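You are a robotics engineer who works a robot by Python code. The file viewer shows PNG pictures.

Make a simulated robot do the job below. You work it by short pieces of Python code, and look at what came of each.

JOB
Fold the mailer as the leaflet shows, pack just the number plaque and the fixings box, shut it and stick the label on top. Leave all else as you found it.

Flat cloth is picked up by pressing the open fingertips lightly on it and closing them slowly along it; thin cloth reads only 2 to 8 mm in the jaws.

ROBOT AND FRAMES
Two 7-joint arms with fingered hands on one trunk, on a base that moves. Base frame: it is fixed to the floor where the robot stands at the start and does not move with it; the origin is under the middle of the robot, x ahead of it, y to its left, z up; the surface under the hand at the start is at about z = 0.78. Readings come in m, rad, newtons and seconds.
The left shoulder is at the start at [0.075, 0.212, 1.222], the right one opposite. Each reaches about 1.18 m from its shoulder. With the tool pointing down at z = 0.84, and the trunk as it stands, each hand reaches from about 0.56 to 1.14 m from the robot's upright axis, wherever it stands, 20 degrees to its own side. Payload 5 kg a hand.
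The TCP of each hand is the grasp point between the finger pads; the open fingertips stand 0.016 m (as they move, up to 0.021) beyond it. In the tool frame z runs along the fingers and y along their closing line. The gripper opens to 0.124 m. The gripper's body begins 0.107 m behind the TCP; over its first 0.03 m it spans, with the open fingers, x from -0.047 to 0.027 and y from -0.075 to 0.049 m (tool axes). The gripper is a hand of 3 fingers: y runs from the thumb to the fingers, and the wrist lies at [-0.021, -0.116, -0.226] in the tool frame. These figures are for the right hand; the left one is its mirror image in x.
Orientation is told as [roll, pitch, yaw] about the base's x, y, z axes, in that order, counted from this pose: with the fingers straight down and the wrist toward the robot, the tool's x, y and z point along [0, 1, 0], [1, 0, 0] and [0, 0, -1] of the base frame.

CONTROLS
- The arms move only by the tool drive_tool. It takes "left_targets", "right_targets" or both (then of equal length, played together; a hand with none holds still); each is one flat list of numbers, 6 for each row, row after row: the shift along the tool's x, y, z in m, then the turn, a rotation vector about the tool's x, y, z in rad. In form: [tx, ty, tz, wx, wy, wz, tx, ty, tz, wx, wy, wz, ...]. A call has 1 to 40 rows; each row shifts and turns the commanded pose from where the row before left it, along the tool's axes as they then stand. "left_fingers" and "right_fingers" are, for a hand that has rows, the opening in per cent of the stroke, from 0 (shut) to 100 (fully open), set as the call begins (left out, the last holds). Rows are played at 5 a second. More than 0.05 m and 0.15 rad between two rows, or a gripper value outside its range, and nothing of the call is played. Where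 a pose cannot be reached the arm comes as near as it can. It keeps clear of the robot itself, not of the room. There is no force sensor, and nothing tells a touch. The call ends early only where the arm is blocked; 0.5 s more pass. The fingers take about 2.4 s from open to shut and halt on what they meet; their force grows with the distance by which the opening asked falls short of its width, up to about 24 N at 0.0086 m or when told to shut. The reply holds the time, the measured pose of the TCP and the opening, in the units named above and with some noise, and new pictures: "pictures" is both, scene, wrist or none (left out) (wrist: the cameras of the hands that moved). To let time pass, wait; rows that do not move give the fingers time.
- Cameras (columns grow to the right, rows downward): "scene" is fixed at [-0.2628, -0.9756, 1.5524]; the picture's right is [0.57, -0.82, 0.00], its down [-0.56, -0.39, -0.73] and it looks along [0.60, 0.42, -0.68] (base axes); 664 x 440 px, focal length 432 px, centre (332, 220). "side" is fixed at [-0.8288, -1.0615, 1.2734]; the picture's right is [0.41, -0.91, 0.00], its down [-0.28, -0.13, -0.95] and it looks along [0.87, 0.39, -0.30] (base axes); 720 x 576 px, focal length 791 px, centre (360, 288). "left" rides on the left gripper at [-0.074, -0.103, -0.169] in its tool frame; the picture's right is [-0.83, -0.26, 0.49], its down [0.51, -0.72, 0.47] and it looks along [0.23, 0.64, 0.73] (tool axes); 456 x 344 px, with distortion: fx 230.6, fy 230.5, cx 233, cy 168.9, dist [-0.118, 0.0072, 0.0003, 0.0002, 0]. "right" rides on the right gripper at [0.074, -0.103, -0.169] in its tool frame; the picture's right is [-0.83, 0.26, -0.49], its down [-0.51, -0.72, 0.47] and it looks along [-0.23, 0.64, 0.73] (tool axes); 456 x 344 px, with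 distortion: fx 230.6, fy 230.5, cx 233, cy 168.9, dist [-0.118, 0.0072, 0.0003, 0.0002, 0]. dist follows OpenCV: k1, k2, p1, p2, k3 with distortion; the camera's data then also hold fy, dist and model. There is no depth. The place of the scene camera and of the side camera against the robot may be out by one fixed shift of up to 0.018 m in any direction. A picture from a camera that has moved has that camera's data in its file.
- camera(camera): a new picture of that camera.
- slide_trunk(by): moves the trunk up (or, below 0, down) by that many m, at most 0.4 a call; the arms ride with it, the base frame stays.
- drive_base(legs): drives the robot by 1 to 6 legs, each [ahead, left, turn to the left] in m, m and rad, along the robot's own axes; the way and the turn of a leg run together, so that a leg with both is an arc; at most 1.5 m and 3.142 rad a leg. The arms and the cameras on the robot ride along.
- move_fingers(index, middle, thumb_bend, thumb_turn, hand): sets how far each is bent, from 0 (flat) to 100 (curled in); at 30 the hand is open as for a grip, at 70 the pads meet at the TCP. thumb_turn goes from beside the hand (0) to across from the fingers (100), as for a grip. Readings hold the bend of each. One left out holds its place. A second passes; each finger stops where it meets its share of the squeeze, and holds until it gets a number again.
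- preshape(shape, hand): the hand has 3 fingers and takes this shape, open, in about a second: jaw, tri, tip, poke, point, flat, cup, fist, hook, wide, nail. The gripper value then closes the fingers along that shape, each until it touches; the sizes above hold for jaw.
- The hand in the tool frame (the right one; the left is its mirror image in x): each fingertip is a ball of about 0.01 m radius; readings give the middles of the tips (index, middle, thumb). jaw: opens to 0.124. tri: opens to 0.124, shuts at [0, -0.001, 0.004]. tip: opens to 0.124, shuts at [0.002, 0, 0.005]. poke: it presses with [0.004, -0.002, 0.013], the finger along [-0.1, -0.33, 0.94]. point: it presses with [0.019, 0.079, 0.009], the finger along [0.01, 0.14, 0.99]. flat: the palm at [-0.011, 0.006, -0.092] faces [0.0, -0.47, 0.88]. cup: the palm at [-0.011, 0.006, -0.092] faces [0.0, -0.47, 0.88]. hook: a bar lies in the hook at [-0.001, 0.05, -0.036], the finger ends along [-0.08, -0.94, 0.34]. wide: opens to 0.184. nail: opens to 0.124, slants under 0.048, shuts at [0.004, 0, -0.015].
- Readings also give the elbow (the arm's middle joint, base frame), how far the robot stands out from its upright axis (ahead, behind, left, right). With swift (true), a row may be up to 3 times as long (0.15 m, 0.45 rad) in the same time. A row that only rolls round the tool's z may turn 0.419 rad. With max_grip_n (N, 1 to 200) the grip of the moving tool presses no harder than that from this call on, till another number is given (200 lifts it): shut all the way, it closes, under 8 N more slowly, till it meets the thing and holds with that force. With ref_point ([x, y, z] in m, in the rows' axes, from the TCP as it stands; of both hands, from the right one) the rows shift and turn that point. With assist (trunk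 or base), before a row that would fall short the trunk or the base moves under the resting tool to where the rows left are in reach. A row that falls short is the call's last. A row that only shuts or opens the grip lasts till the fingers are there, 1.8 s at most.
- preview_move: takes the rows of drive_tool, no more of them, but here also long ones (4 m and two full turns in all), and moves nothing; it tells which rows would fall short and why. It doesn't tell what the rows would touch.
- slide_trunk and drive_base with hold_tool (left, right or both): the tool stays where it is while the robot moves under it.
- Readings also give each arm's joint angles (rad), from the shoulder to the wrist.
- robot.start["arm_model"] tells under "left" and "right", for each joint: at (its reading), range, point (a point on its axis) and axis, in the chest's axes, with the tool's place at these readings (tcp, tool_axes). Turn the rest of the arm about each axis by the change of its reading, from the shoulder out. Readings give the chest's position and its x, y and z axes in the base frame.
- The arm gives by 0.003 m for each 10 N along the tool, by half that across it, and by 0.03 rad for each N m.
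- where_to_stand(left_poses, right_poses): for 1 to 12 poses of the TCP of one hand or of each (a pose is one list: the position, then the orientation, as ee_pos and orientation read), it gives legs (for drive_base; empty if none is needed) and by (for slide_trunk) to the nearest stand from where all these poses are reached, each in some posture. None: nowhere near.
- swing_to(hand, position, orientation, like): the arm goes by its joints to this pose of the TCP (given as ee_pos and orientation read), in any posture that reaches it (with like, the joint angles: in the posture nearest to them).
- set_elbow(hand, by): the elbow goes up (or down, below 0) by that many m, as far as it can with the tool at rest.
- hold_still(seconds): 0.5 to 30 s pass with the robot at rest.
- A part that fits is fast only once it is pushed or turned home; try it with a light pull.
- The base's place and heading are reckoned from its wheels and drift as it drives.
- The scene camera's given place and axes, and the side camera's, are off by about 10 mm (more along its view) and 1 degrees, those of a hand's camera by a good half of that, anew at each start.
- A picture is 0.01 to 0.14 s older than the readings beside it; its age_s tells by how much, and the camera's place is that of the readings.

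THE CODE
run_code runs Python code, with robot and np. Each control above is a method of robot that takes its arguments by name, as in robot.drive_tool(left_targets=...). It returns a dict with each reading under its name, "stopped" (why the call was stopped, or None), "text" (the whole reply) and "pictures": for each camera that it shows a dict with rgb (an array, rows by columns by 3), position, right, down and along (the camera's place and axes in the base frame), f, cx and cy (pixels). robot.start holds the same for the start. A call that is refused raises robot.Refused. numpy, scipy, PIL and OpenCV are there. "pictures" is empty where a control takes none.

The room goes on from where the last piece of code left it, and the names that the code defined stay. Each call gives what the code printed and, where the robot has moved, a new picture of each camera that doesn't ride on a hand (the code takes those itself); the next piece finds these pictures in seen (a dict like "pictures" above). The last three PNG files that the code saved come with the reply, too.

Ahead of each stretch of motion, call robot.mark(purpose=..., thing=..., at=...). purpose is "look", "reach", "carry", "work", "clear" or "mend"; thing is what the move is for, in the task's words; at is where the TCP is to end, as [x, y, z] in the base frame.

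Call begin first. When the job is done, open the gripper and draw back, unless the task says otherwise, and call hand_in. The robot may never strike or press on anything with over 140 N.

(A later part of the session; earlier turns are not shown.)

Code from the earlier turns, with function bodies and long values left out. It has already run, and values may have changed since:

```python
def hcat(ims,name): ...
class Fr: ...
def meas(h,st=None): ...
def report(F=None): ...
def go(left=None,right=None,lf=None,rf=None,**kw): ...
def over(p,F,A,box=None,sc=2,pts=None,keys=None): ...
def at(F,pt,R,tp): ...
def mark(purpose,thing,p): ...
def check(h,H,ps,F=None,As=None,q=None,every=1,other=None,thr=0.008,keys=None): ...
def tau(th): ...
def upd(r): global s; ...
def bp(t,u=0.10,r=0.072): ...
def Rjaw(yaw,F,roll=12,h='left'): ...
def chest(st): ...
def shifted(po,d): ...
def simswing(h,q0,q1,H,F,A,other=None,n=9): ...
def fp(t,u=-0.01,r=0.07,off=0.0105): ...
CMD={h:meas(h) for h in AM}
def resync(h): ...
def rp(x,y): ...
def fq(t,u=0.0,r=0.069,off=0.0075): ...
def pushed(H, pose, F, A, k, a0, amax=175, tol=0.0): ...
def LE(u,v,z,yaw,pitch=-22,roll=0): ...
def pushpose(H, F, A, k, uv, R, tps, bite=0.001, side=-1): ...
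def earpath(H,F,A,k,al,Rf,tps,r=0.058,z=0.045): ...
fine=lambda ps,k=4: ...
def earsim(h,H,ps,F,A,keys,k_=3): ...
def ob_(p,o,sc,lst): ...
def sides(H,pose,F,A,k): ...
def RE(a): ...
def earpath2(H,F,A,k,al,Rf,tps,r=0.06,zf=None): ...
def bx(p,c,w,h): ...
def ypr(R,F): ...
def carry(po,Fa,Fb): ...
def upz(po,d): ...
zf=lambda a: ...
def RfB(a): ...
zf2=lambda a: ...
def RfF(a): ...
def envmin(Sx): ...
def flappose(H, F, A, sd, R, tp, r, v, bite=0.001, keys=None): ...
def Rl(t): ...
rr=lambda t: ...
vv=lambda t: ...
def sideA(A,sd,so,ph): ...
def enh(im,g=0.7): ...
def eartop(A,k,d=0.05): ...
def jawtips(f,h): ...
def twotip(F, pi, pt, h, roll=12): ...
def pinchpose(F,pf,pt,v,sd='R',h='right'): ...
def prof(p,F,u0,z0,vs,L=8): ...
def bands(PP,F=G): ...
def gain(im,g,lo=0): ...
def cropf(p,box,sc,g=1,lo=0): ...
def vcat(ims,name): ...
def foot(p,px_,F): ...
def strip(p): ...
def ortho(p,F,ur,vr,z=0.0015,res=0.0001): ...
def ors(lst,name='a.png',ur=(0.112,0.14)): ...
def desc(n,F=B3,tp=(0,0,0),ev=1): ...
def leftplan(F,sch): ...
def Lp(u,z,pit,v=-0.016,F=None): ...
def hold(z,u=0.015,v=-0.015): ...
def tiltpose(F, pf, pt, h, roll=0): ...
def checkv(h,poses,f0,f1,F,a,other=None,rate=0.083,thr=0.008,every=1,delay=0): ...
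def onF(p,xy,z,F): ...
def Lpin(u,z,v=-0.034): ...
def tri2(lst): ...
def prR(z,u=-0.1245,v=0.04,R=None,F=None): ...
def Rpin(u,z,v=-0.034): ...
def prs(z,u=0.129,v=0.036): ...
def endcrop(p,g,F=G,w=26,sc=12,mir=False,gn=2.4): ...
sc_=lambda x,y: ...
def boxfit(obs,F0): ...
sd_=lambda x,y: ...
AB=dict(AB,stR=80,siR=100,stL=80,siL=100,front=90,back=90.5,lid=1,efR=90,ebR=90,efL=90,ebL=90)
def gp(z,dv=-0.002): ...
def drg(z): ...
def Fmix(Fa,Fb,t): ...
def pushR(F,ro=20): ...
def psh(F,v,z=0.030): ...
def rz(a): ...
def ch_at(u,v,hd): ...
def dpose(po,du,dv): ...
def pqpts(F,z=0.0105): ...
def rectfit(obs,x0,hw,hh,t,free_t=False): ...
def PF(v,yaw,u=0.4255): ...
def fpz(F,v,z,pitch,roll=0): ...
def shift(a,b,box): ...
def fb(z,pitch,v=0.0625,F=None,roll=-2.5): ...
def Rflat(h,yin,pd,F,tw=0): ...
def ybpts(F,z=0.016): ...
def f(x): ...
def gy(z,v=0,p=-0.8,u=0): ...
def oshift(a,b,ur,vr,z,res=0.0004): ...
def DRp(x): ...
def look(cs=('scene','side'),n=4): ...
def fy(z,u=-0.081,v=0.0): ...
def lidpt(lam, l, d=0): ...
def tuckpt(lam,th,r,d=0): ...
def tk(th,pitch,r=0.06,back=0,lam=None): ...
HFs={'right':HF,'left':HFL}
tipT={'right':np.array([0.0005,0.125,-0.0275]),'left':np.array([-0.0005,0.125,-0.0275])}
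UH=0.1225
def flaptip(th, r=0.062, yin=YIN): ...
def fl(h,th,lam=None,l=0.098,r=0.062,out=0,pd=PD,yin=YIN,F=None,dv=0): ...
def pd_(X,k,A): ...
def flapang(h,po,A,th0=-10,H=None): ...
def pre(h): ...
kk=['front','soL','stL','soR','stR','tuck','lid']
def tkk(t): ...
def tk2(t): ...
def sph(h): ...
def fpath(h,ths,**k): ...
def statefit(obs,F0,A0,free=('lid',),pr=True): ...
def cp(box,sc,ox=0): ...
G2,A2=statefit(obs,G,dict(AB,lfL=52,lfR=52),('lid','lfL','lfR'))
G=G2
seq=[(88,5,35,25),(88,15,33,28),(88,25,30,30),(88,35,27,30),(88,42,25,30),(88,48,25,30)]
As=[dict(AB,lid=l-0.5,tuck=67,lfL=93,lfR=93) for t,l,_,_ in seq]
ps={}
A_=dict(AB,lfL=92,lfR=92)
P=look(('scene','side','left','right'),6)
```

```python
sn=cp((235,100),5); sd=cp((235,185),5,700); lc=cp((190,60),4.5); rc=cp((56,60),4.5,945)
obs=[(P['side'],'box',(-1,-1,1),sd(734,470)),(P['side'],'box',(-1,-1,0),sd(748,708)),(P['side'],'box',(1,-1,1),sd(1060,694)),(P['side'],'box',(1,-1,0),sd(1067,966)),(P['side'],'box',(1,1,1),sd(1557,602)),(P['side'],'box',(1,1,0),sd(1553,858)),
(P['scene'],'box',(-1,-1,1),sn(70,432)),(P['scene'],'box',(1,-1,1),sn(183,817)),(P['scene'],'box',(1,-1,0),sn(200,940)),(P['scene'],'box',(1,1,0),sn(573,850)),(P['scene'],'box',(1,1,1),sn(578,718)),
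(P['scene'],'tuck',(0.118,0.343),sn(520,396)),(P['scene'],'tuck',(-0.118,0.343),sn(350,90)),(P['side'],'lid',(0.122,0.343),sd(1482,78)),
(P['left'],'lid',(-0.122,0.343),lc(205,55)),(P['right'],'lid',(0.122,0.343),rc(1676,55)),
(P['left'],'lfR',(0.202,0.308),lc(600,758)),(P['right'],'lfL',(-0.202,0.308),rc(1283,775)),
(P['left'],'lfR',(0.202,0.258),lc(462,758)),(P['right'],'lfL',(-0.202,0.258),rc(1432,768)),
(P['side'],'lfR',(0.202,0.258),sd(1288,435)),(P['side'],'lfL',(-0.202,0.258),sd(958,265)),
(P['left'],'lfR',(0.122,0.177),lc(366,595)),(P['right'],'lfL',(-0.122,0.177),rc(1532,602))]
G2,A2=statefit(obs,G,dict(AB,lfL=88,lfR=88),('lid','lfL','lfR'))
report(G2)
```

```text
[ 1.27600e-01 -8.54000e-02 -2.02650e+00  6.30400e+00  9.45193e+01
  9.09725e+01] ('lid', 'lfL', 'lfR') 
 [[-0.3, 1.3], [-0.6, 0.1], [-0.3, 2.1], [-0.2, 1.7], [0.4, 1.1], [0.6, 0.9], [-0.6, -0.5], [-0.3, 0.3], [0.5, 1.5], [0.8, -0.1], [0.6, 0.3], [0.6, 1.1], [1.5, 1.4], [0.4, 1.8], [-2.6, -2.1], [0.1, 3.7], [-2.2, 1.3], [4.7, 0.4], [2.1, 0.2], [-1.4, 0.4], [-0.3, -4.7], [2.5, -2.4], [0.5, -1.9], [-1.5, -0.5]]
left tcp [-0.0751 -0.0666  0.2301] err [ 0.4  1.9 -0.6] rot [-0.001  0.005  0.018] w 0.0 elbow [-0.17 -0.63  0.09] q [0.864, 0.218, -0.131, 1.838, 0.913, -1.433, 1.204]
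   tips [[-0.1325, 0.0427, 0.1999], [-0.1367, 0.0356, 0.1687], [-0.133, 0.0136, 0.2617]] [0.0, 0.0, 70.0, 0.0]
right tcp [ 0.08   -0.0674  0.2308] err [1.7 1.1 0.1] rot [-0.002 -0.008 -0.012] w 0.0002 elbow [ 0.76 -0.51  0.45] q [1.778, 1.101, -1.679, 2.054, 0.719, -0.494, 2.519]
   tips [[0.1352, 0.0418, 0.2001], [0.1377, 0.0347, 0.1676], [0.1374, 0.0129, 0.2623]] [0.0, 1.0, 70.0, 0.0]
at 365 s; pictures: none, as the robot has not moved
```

```python
G=G2; AB.update(lid=6.0,lfL=93,lfR=92)
iF={'right':np.array([0.0155,0.1175,-0.029]),'left':np.array([-0.0155,0.1175,-0.029])}
for h in ('left','right'): print(h,G.l(CMD[h][0]+CMD[h][1]@iF[h]).round(4), G.l(meas(h)[0]+meas(h)[1]@iF[h]).round(4))
def cl(h,lam,u=0.1275,yin=33,pd=33,dv=0,l=0.1155,d=0.0345,F=None):
    F=F or G; sg=1 if h=='right' else -1
    v,z=lidpt(lam,l,d)
    return at(F,(sg*u,v+dv,z),Rflat(h,yin,pd,F),iF[h])
print(G.l(cl('right',6.3)[0]+cl('right',6.3)[1]@iF['right']))
ls=[6.3,15,25,35,45,50]
As=[dict(AB,lid=l-0.5,tuck=67,lfL=93,lfR=93) for l in ls]
for h in ('left','right'):
    check(h,HFs[h],[cl(h,l,u=0.132) for l in ls],G,As,thr=0.02,keys=kk)
```

```text
left [-0.126   0.0384  0.2002] [-0.1277  0.0393  0.1997]
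right [0.1289 0.0383 0.2002] [0.132  0.0388 0.2005]
[0.1275     0.04053403 0.19951666]
0  m0.57 q [ 0.9  0.2 -0.1  1.8  1.  -1.4  1.1] el [-0.18 -0.63  0.1 ] {'tuck': (16, 29, 'in')}
1  m0.57 q [ 0.8  0.3 -0.1  1.8  1.  -1.4  1.1] el [-0.18 -0.65  0.09] {'tuck': (13, 29, 'in')}
2  m0.58 q [ 0.8  0.3 -0.1  1.8  1.  -1.4  1.1] el [-0.19 -0.67  0.08] {'tuck': (12, 29, 'in')}
3  m0.59 q [ 0.7  0.3 -0.1  1.9  1.1 -1.4  1.1] el [-0.19 -0.69  0.07] {'tuck': (12, 29, 'in')}
4  m0.61 q [ 0.7  0.3 -0.1  1.9  1.1 -1.4  1. ] el [-0.18 -0.71  0.07] {'soL': (11, 9, 'out'), 'stL': (9, 9, 'out'), 'tuck': (12, 29, 'out'), 'lid': (13, 29, 'in')}
5  m0.62 q [ 0.7  0.3 -0.1  1.9  1.1 -1.4  1. ] el [-0.18 -0.71  0.06] {'soL': (1, 9, 'out'), 'stL': (-1, 9, 'out'), 'tuck': (12, 29, 'out'), 'lid': (10, 29, 'in')}
0  m0.50 q [ 1.8  1.1 -1.8  2.   0.9 -0.3  2.3] el [ 0.76 -0.52  0.46] {'tuck': (16, 29, 'in')}
1  m0.47 q [ 1.8  1.1 -1.7  2.   0.8 -0.3  2.4] el [ 0.77 -0.53  0.45] {'tuck': (13, 29, 'in')}
2  m0.43 q [ 1.7  1.2 -1.7  2.1  0.7 -0.4  2.4] el [ 0.77 -0.54  0.44] {'tuck': (12, 29, 'in')}
3  m0.41 q [ 1.7  1.2 -1.7  2.1  0.6 -0.4  2.5] el [ 0.77 -0.55  0.43] {'tuck': (12, 29, 'in')}
4  m0.41 q [ 1.6  1.2 -1.6  2.1  0.5 -0.4  2.5] el [ 0.78 -0.55  0.42] {'soR': (11, 9, 'out'), 'stR': (9, 9, 'out'), 'tuck': (12, 29, 'out'), 'lid': (13, 29, 'in')}
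5  m0.40 q [ 1.6  1.2 -1.6  2.1  0.5 -0.4  2.5] el [ 0.78 -0.55  0.41] {'soR': (1, 9, 'out'), 'stR': (-1, 9, 'out'), 'tuck': (12, 29, 'out'), 'lid': (10, 29, 'in')}
at 365 s; pictures: none, as the robot has not moved
```

```python
UC=0.1245
ps={h:[cl(h,l,u=UC+du,yin=y,pd=p,dv=dv) for l,du,y,p,dv in ((7.5,0.001,29,34.5,-0.001),(11,0,30.5,34,0),(16,0,32,33.5,0.001),(21,0,33,33,0.002),(25,0,33,33,0.002))] for h in ('left','right')}
mark('work','lid of the mailer',cl('right',45)[0])
r=go(left=ps['left'],right=ps['right'])
report(G)
P=look(('scene','side','left','right'),4)
A_=dict(AB,lid=24.5,lfL=94,lfR=94)
hcat([over(P['left'],G,A_,sc=2,keys=['lid','tuck','lfL','lfR']),over(P['right'],G,A_,sc=2,keys=['lid','tuck','lfL','lfR'])],'c.png')
hcat([over(P['scene'],G,A_,box=(220,80,400,300),sc=4,keys=['lid','tuck','lfR','lfL','soR']),over(P['side'],G,A_,box=(230,160,450,390),sc=3.8,keys=['lid','tuck','lfR','lfL','soR'])],'b.png')
```

```text
left tcp [-0.0836 -0.1011  0.2048] err [ 0.4  1.1 -1.8] rot [0.003 0.001 0.008] w 0.1193 elbow [-0.18 -0.67  0.08] q [0.792, 0.246, -0.099, 1.848, 1.028, -1.415, 1.073]
   tips [[-0.126, 0.01, 0.1773], [-0.1313, 0.0089, 0.1444], [-0.1341, -0.0167, 0.2382]] [0.0, 0.0, 70.0, 0.0]
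right tcp [ 0.0826 -0.101   0.2063] err [-1.4  1.2 -0.3] rot [ 0.002 -0.004 -0.004] w 0.0002 elbow [ 0.77 -0.53  0.43] q [1.712, 1.14, -1.684, 2.077, 0.679, -0.38, 2.454]
   tips [[0.1247, 0.0126, 0.1795], [0.1302, 0.0089, 0.1464], [0.1329, -0.0167, 0.2394]] [0.0, 0.0, 70.0, 0.0]
at 367 s; pictures: scene, side, c.png, b.png
```

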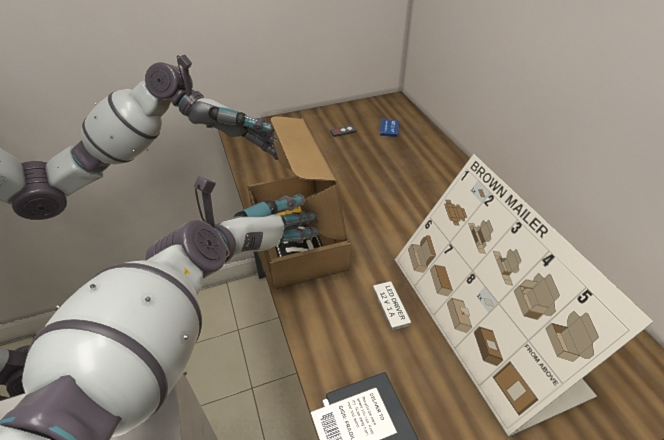

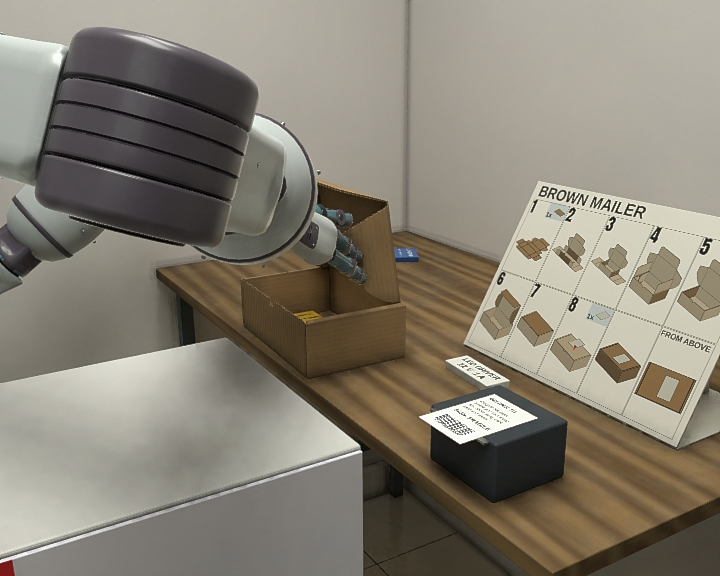

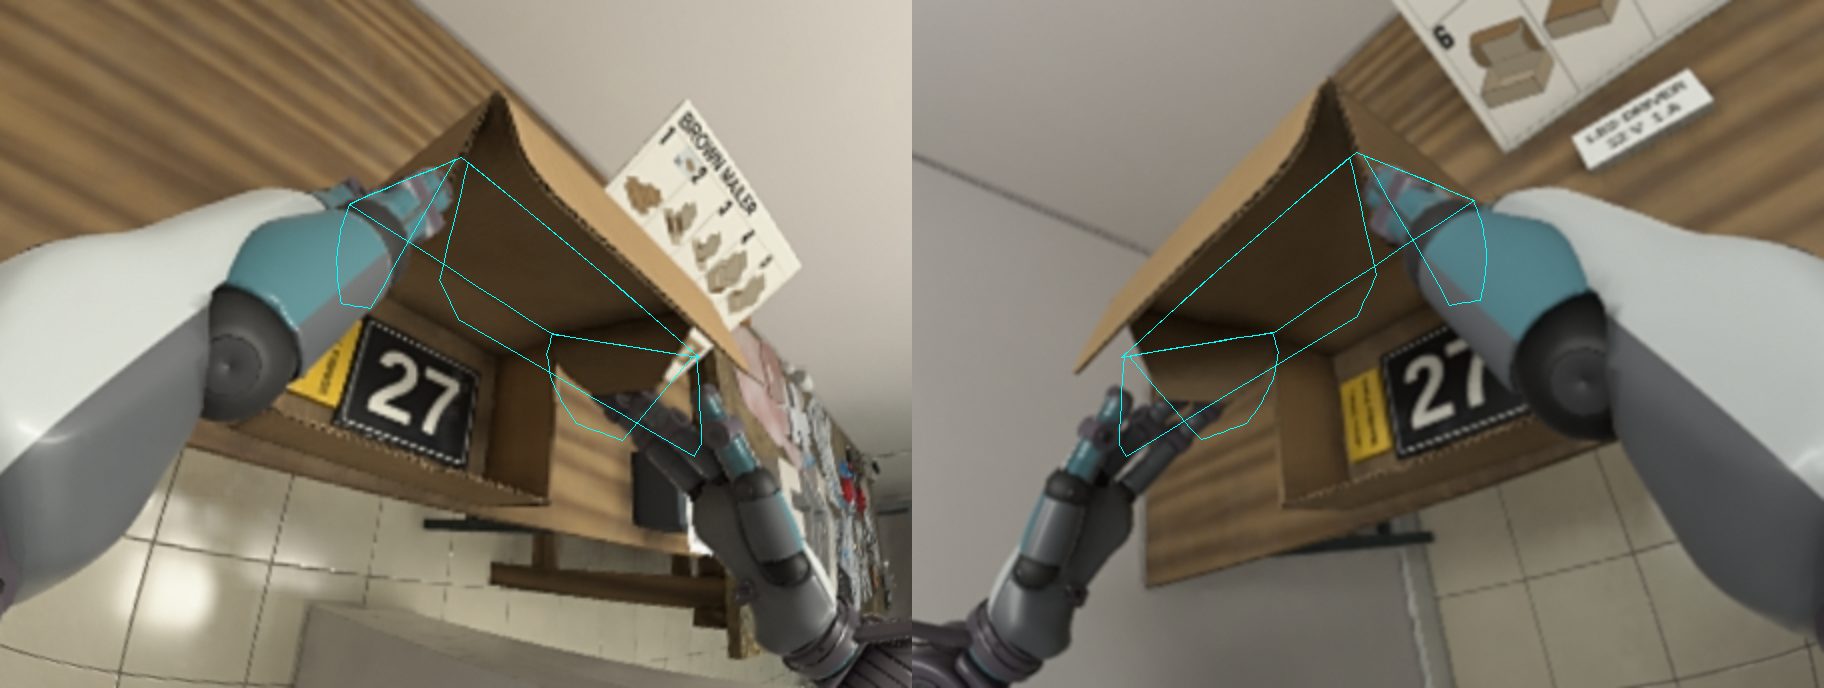

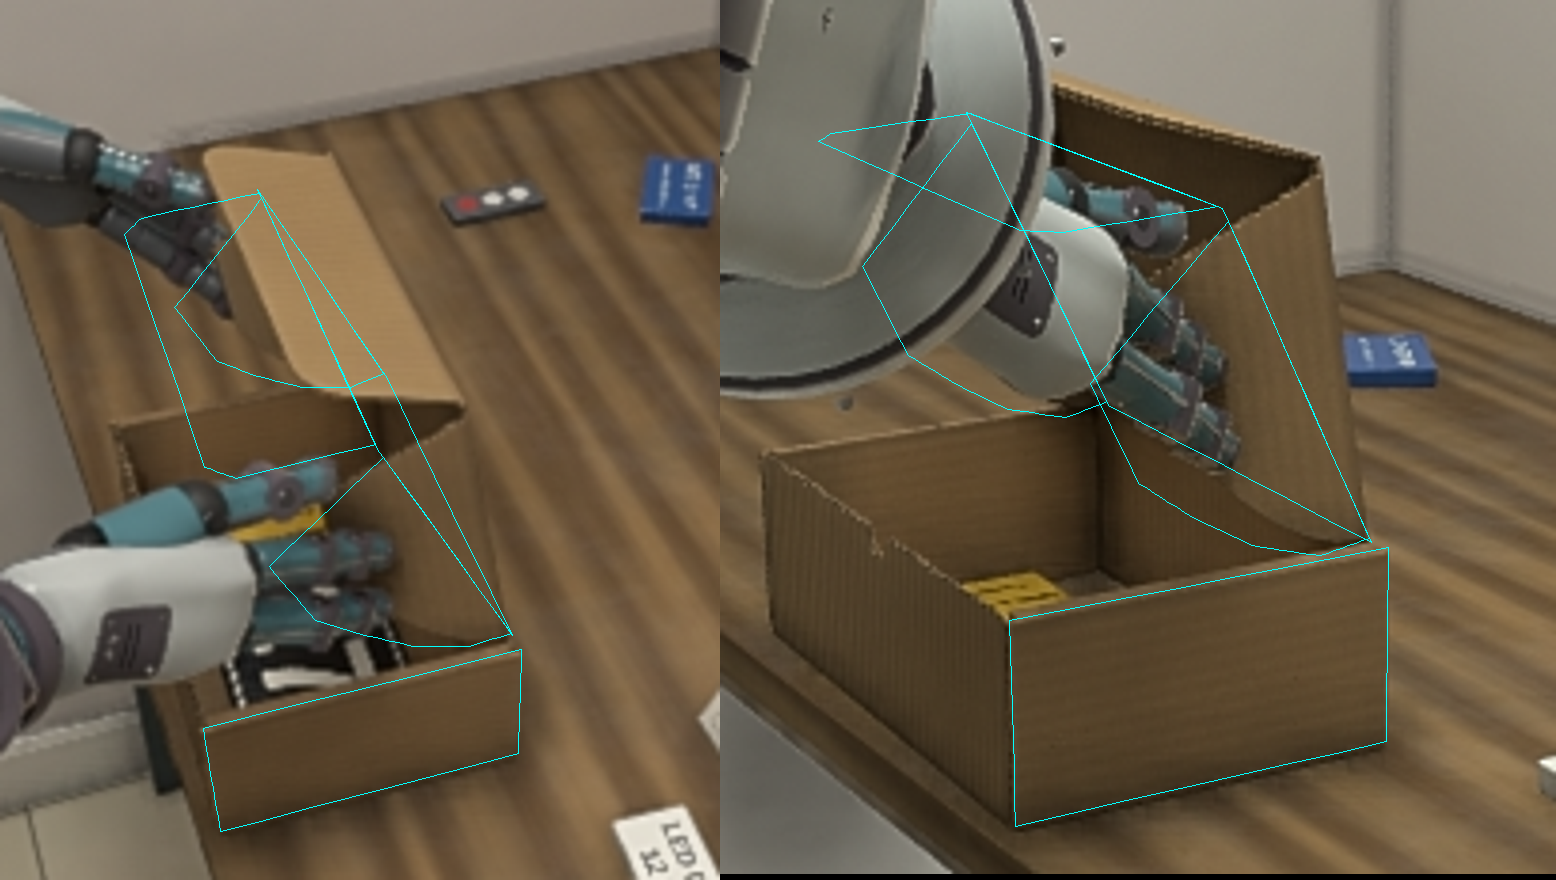

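```python
G=Fr(G.w((0,-0.001,0)),G.yaw); LAM=8.3; AB['lid']=7.8
def of(h,th,r=0.058,l=0.105,yin=35,pd=31,flex=0.002,lam=None):
    t=np.radians(th); du=r*np.cos(t)+0.0118*np.sin(t); d=r*np.sin(t)-0.0118*np.cos(t)
    return cl(h,LAM if lam is None else lam,u=UH+du-flex,yin=yin,pd=pd,l=l,d=d)
ths=[100,110,120,128]
for h in ('left','right'):
    print([G.l(of(h,t)[0]+of(h,t)[1]@iF[h]).round(3) for t in ths])
    check(h,HFs[h],[of(h,t) for t in ths],G,[dict(AB,lfL=t,lfR=t) for t in ths],thr=0.02,keys=kk+['lfL','lfR'])
hcat([over(P['scene'],G,dict(AB,lfL=100,lfR=100),box=(220,80,400,300),sc=4,keys=['lid','tuck','lfR','lfL','soR']),over(P['side'],G,dict(AB,lfL=100,lfR=100),box=(230,160,450,390),sc=3.8,keys=['lid','tuck','lfR','lfL','soR'])],'b.png')
```

```text
[array([-0.122,  0.014,  0.184]), array([-0.112,  0.014,  0.184]), array([-0.102,  0.017,  0.184]), array([-0.094,  0.02 ,  0.185])]
0  m0.59 q [ 0.8  0.2 -0.1  1.8  1.1 -1.4  1. ] el [-0.18 -0.67  0.08] {'lfL': (-1, 19, 'out')}
1  m0.60 q [ 0.8  0.2 -0.1  1.8  1.1 -1.4  1. ] el [-0.18 -0.66  0.08] {'lfL': (-2, 19, 'out')}
2  m0.60 q [ 0.8  0.2 -0.1  1.8  1.1 -1.4  1. ] el [-0.17 -0.66  0.08] {'tuck': (19, 28, 'in'), 'lfL': (-2, 19, 'out')}
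3  m0.60 q [ 0.8  0.2 -0.1  1.8  1.  -1.4  1. ] el [-0.17 -0.66  0.08] {'tuck': (15, 27, 'in'), 'lfL': (-2, 19, 'out')}
[array([0.122, 0.014, 0.184]), array([0.112, 0.014, 0.184]), array([0.102, 0.017, 0.184]), array([0.094, 0.02 , 0.185])]
0  m0.46 q [ 1.7  1.1 -1.7  2.1  0.7 -0.3  2.4] el [ 0.77 -0.54  0.44] {'lfR': (-1, 19, 'out')}
1  m0.46 q [ 1.7  1.1 -1.7  2.1  0.7 -0.3  2.4] el [ 0.76 -0.53  0.43] {'lfR': (-2, 19, 'out')}
2  m0.46 q [ 1.7  1.1 -1.7  2.   0.7 -0.3  2.4] el [ 0.76 -0.52  0.43] {'tuck': (19, 28, 'in'), 'lfR': (-2, 19, 'out')}
3  m0.47 q [ 1.7  1.1 -1.7  2.   0.7 -0.3  2.4] el [ 0.75 -0.52  0.43] {'tuck': (15, 27, 'in'), 'lfR': (-2, 19, 'out')}
at 367 s; pictures: b.png
```

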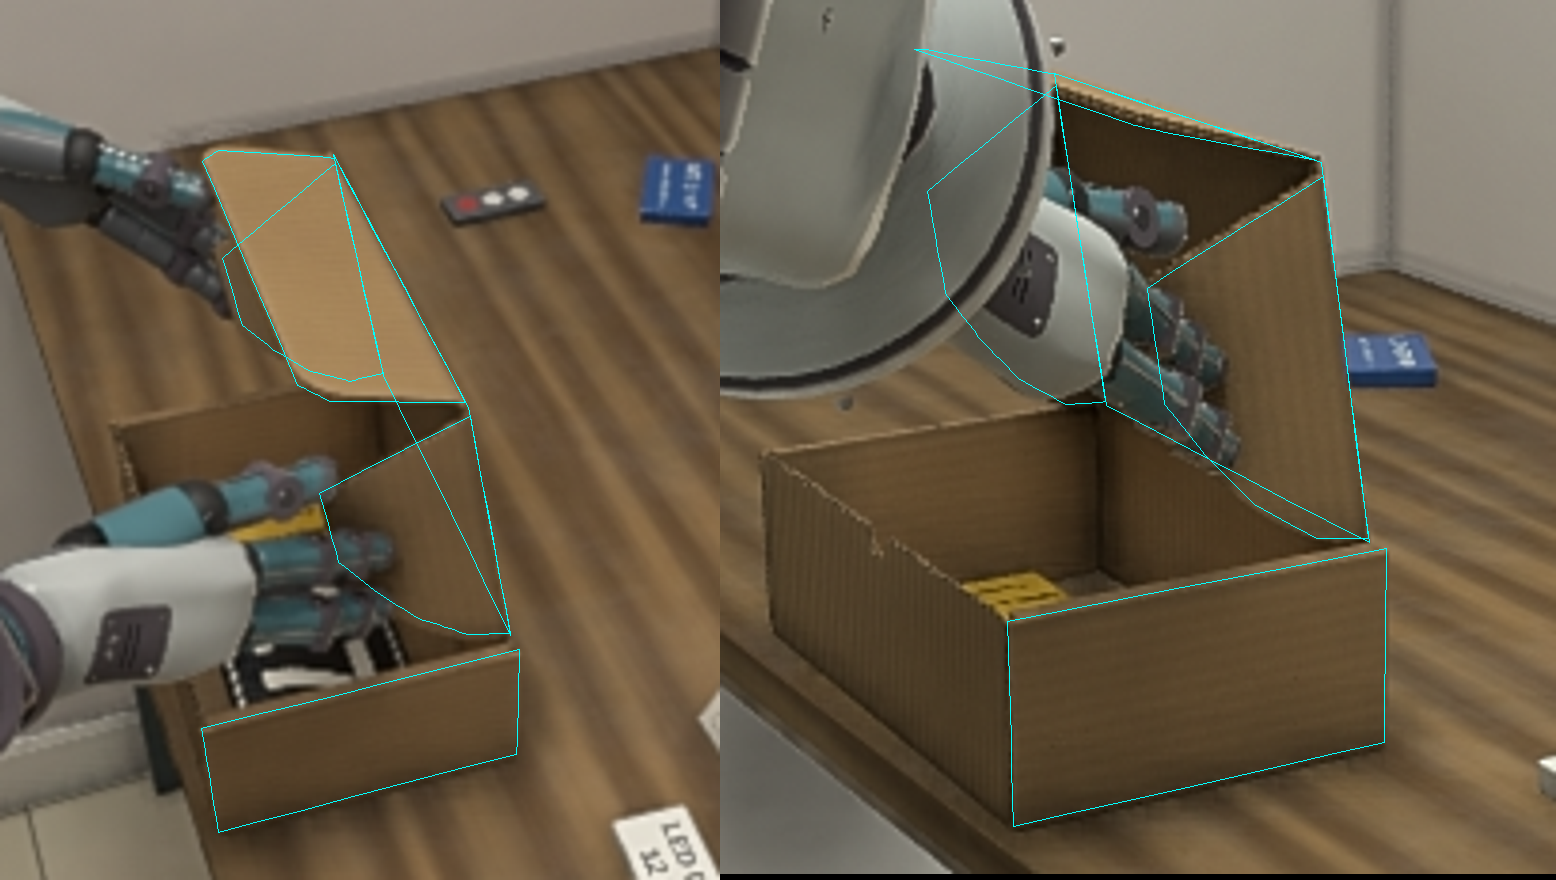

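```python
ps={h:[of(h,t,r=rr_) for t,rr_ in ((103,0.059),(110,0.056),(118,0.054),(125,0.053),(128,0.053))] for h in ('left','right')}
mark('work','side flaps of the lid',ps['right'][-1][0])
r=go(left=ps['left'],right=ps['right'])
report(G)
P=look(('scene','side','left','right'),3)
A_=dict(AB,tuck=64,lfL=126,lfR=126)
hcat([over(P['left'],G,A_,sc=2,keys=['lid','tuck','lfL','lfR']),over(P['right'],G,A_,sc=2,keys=['lid','tuck','lfL','lfR'])],'c.png')
hcat([over(P['scene'],G,A_,box=(220,80,400,300),sc=4,keys=['lid','tuck','lfR','lfL','soR']),over(P['side'],G,A_,box=(230,160,450,390),sc=3.8,keys=['lid','tuck','lfR','lfL','soR'])],'b.png')
```

```text
left tcp [-0.0613 -0.0885  0.2084] err [-0.2  1.4 -2.4] rot [-0.001  0.007  0.009] w 0.0001 elbow [-0.17 -0.66  0.09] q [0.815, 0.22, -0.126, 1.815, 1.035, -1.396, 1.042]
   tips [[-0.0935, 0.0209, 0.1831], [-0.1044, 0.0245, 0.1501], [-0.1095, -0.0033, 0.2432]] [2.0, 0.0, 70.0, 0.0]
right tcp [ 0.0615 -0.0904  0.2108] err [ 0.4 -0.4 -0. ] rot [ 0.001 -0.002 -0.01 ] w 0.0002 elbow [ 0.75 -0.51  0.43] q [1.714, 1.093, -1.686, 2.037, 0.654, -0.347, 2.463]
   tips [[0.1014, 0.0258, 0.1872], [0.1046, 0.0225, 0.153], [0.1101, -0.0055, 0.2451]] [0.0, 0.0, 70.0, 0.0]
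at 369 s; pictures: scene, side, c.png, b.png
```

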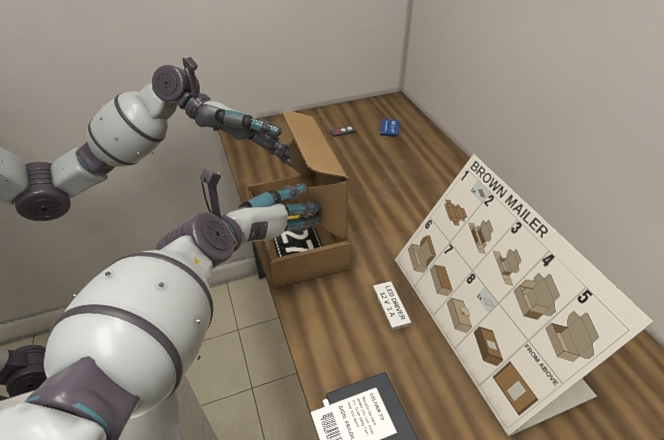

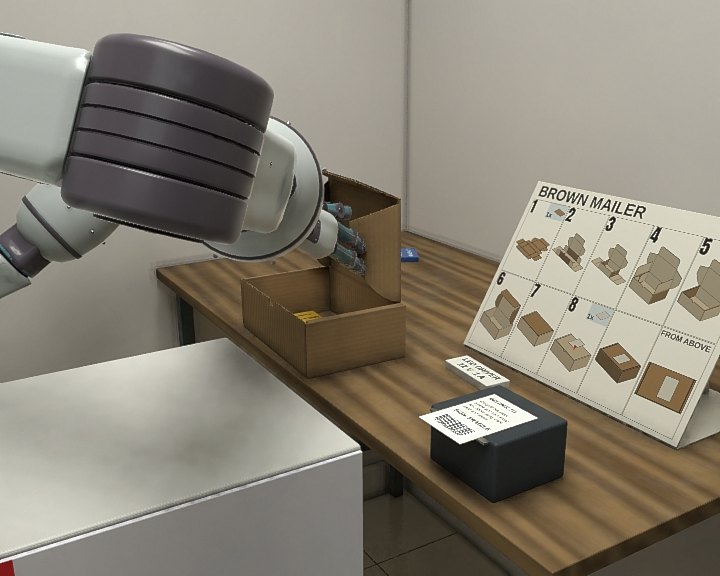

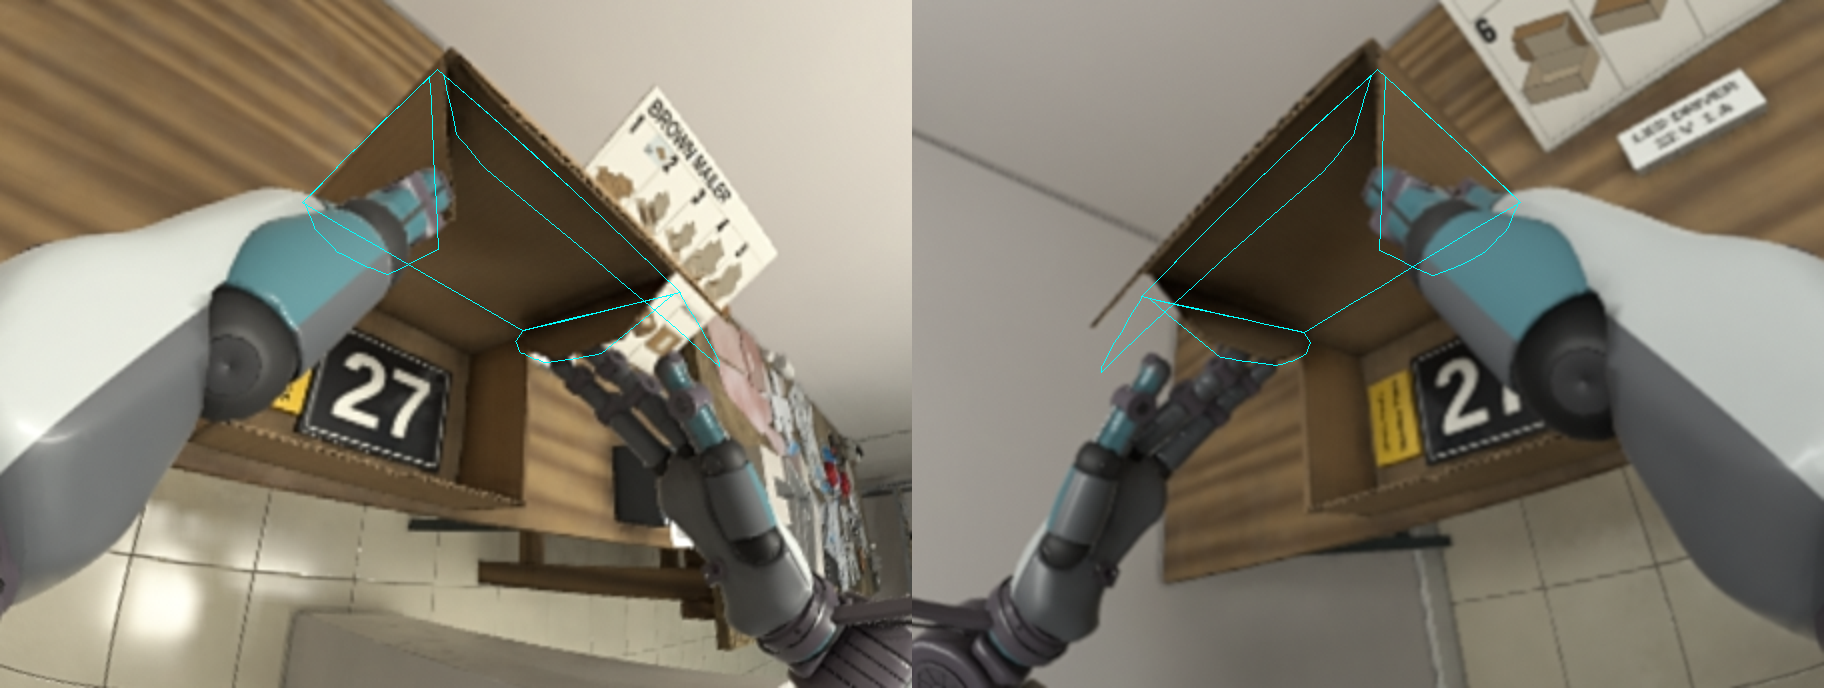

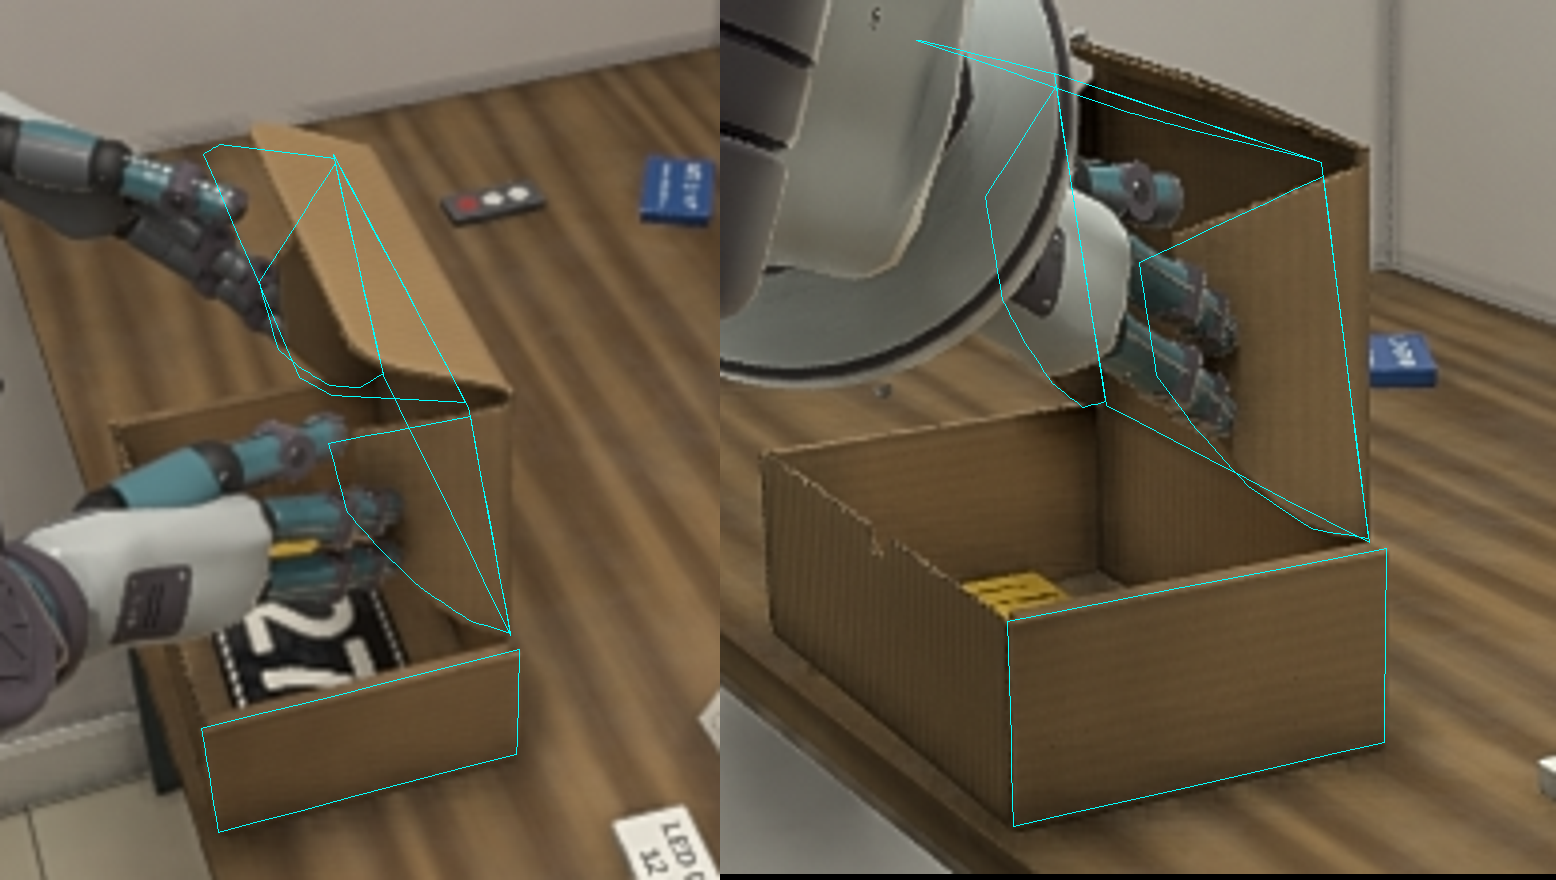

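```python
def ix(h,u,v,z=0.187,yin=35,pd=31):
    return at(G,((1 if h=='right' else -1)*u,v,z),Rflat(h,yin,pd,G),iF[h])
for h in ('left','right'): print(G.l(CMD[h][0]+CMD[h][1]@iF[h]).round(4))
ps={h:[ix(h,0.093,0.028),ix(h,0.089,0.032),ix(h,0.087,0.034)]+[ix(h,0.087,0.034)]*5 for h in ('left','right')}
r=go(left=ps['left'],right=ps['right'])
report(G)
P=look(('scene','side','left','right'),2)
A_=dict(AB,lid=-1,tuck=60,lfL=130,lfR=130)
hcat([over(P['left'],G,A_,sc=2,keys=['lid','tuck','lfL','lfR']),over(P['right'],G,A_,sc=2,keys=['lid','tuck','lfL','lfR'])],'c.png')
hcat([over(P['scene'],G,A_,box=(220,80,400,300),sc=4,keys=['lid','tuck','lfR','lfL','soR']),over(P['side'],G,A_,box=(230,160,450,390),sc=3.8,keys=['lid','tuck','lfR','lfL','soR'])],'b.png')
```

```text
[-0.0972  0.0238  0.1853]
[0.0972 0.0238 0.1853]
left tcp [-0.0513 -0.0788  0.2118] err [-0.4  1.  -0.7] rot [-0.001  0.008  0.007] w 0.1189 elbow [-0.17 -0.64  0.09] q [0.84, 0.223, -0.159, 1.796, 1.035, -1.374, 1.059]
   tips [[-0.0876, 0.0345, 0.1876], [-0.0943, 0.0343, 0.1535], [-0.0993, 0.0065, 0.2466]] [1.0, 0.0, 70.0, 0.0]
right tcp [ 0.0509 -0.0812  0.2122] err [-0.1 -1.4 -0.3] rot [-0.001  0.    -0.008] w 0.0002 elbow [ 0.75 -0.5   0.43] q [1.731, 1.061, -1.689, 2.009, 0.679, -0.347, 2.45]
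   tips [[0.086, 0.032, 0.1882], [0.0936, 0.0317, 0.1541], [0.0993, 0.0038, 0.2463]] [0.0, 0.0, 70.0, 0.0]
at 371 s; pictures: scene, side, c.png, b.png
```

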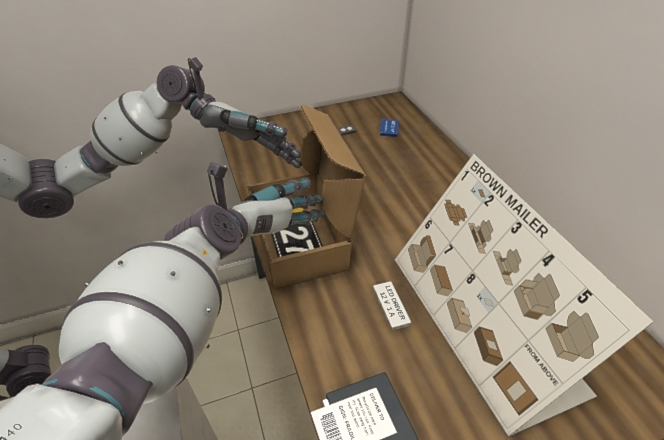

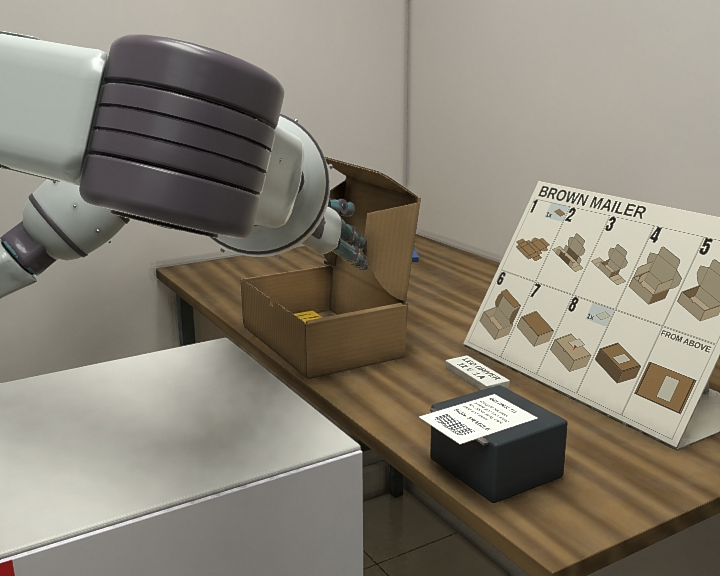

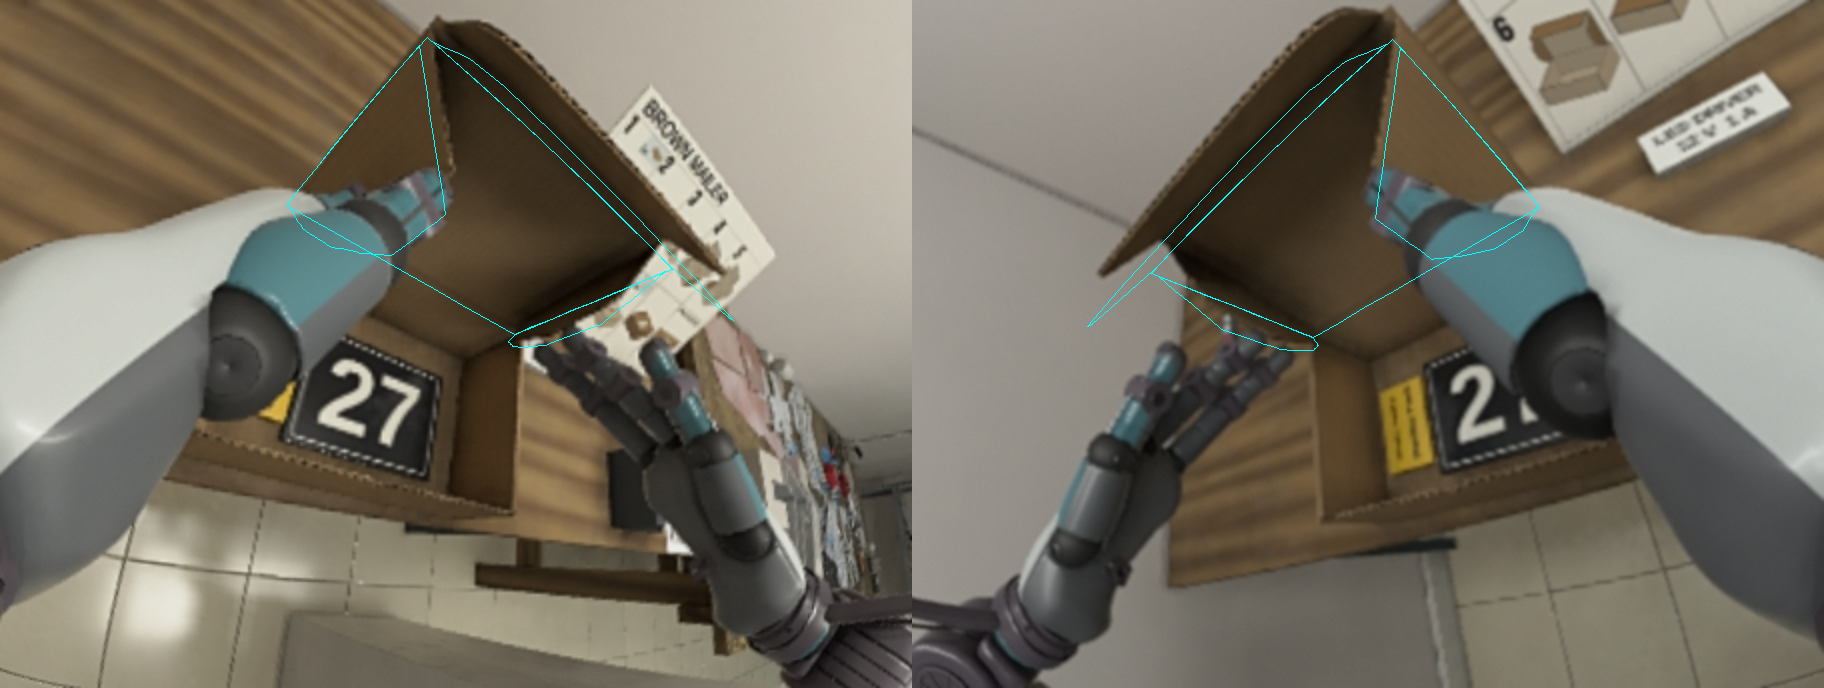

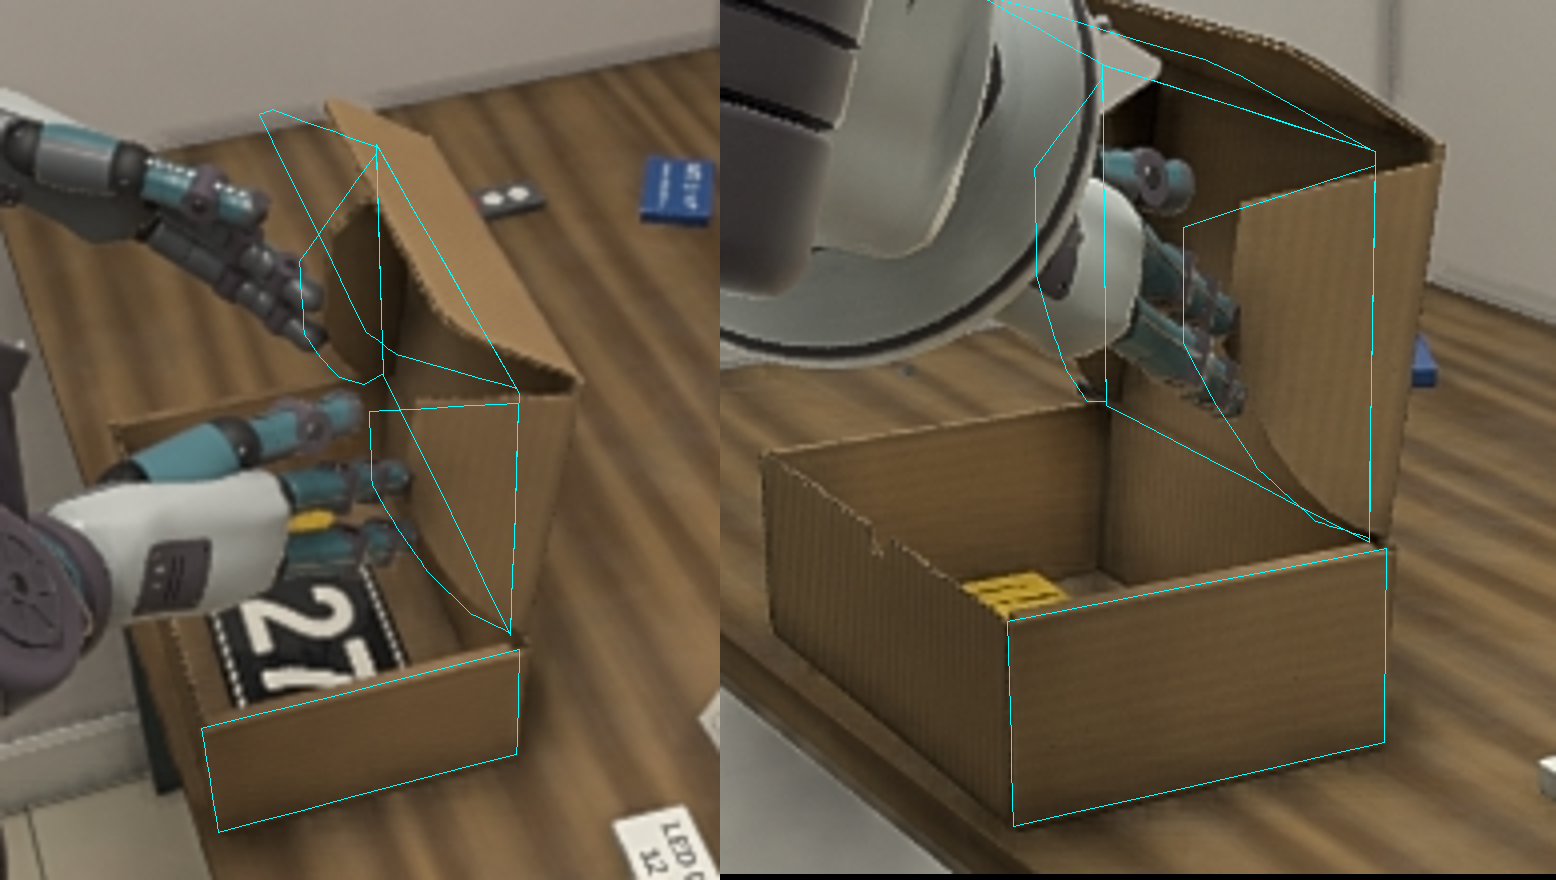

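```python
ps={'right':[ix('right',0.094,0.029),ix('right',0.108,0.021),ix('right',0.128,0.013,0.19),ix('right',0.152,0.006,0.197),ix('right',0.172,0.0,0.207),ix('right',0.18,-0.002,0.213)],
    'left':[ix('left',0.094,0.029),ix('left',0.108,0.021),ix('left',0.130,0.016),ix('left',0.158,0.02,0.18,36),ix('left',0.185,0.032,0.168,37,30),ix('left',0.20,0.042,0.16,38,29)]}
mark('clear','side flaps of the lid',ps['right'][-1][0])
r=go(left=ps['left'],right=ps['right'])
report(G)
P=look(('scene','side','left','right'),2)
A_=dict(AB,lid=-4,tuck=60,lfL=88,lfR=88)
hcat([over(P['left'],G,A_,sc=2,keys=['lid','tuck','lfL','lfR']),over(P['right'],G,A_,sc=2,keys=['lid','tuck','lfL','lfR'])],'c.png')
hcat([over(P['scene'],G,A_,box=(220,80,400,300),sc=4,keys=['lid','tuck','lfR','lfL','soR']),over(P['side'],G,A_,box=(230,150,450,390),sc=3.7,keys=['lid','tuck','lfR','lfL','soR'])],'b.png')
```

```text
left tcp [-0.1703 -0.0721  0.1803] err [ 0.2  2.  -2.6] rot [-0.004  0.001 -0.002] w 0.0 elbow [-0.22 -0.65  0.1 ] q [0.857, 0.328, -0.042, 1.604, 1.26, -1.403, 0.794]
   tips [[-0.1959, 0.0423, 0.1571], [-0.2045, 0.0448, 0.1238], [-0.2139, 0.0151, 0.2159]] [1.0, 0.0, 70.0, 0.0]
right tcp [ 0.1435 -0.1158  0.2371] err [-0.5 -0.1 -1.4] rot [-0.003  0.001 -0.004] w 0.0002 elbow [ 0.8  -0.58  0.47] q [1.922, 1.276, -1.887, 2.108, 0.929, -0.236, 2.206]
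   tips [[0.1818, -0.0002, 0.2115], [0.1857, -0.0029, 0.1788], [0.1916, -0.0306, 0.271]] [0.0, 0.0, 70.0, 0.0]
at 373 s; pictures: scene, side, c.png, b.png
```

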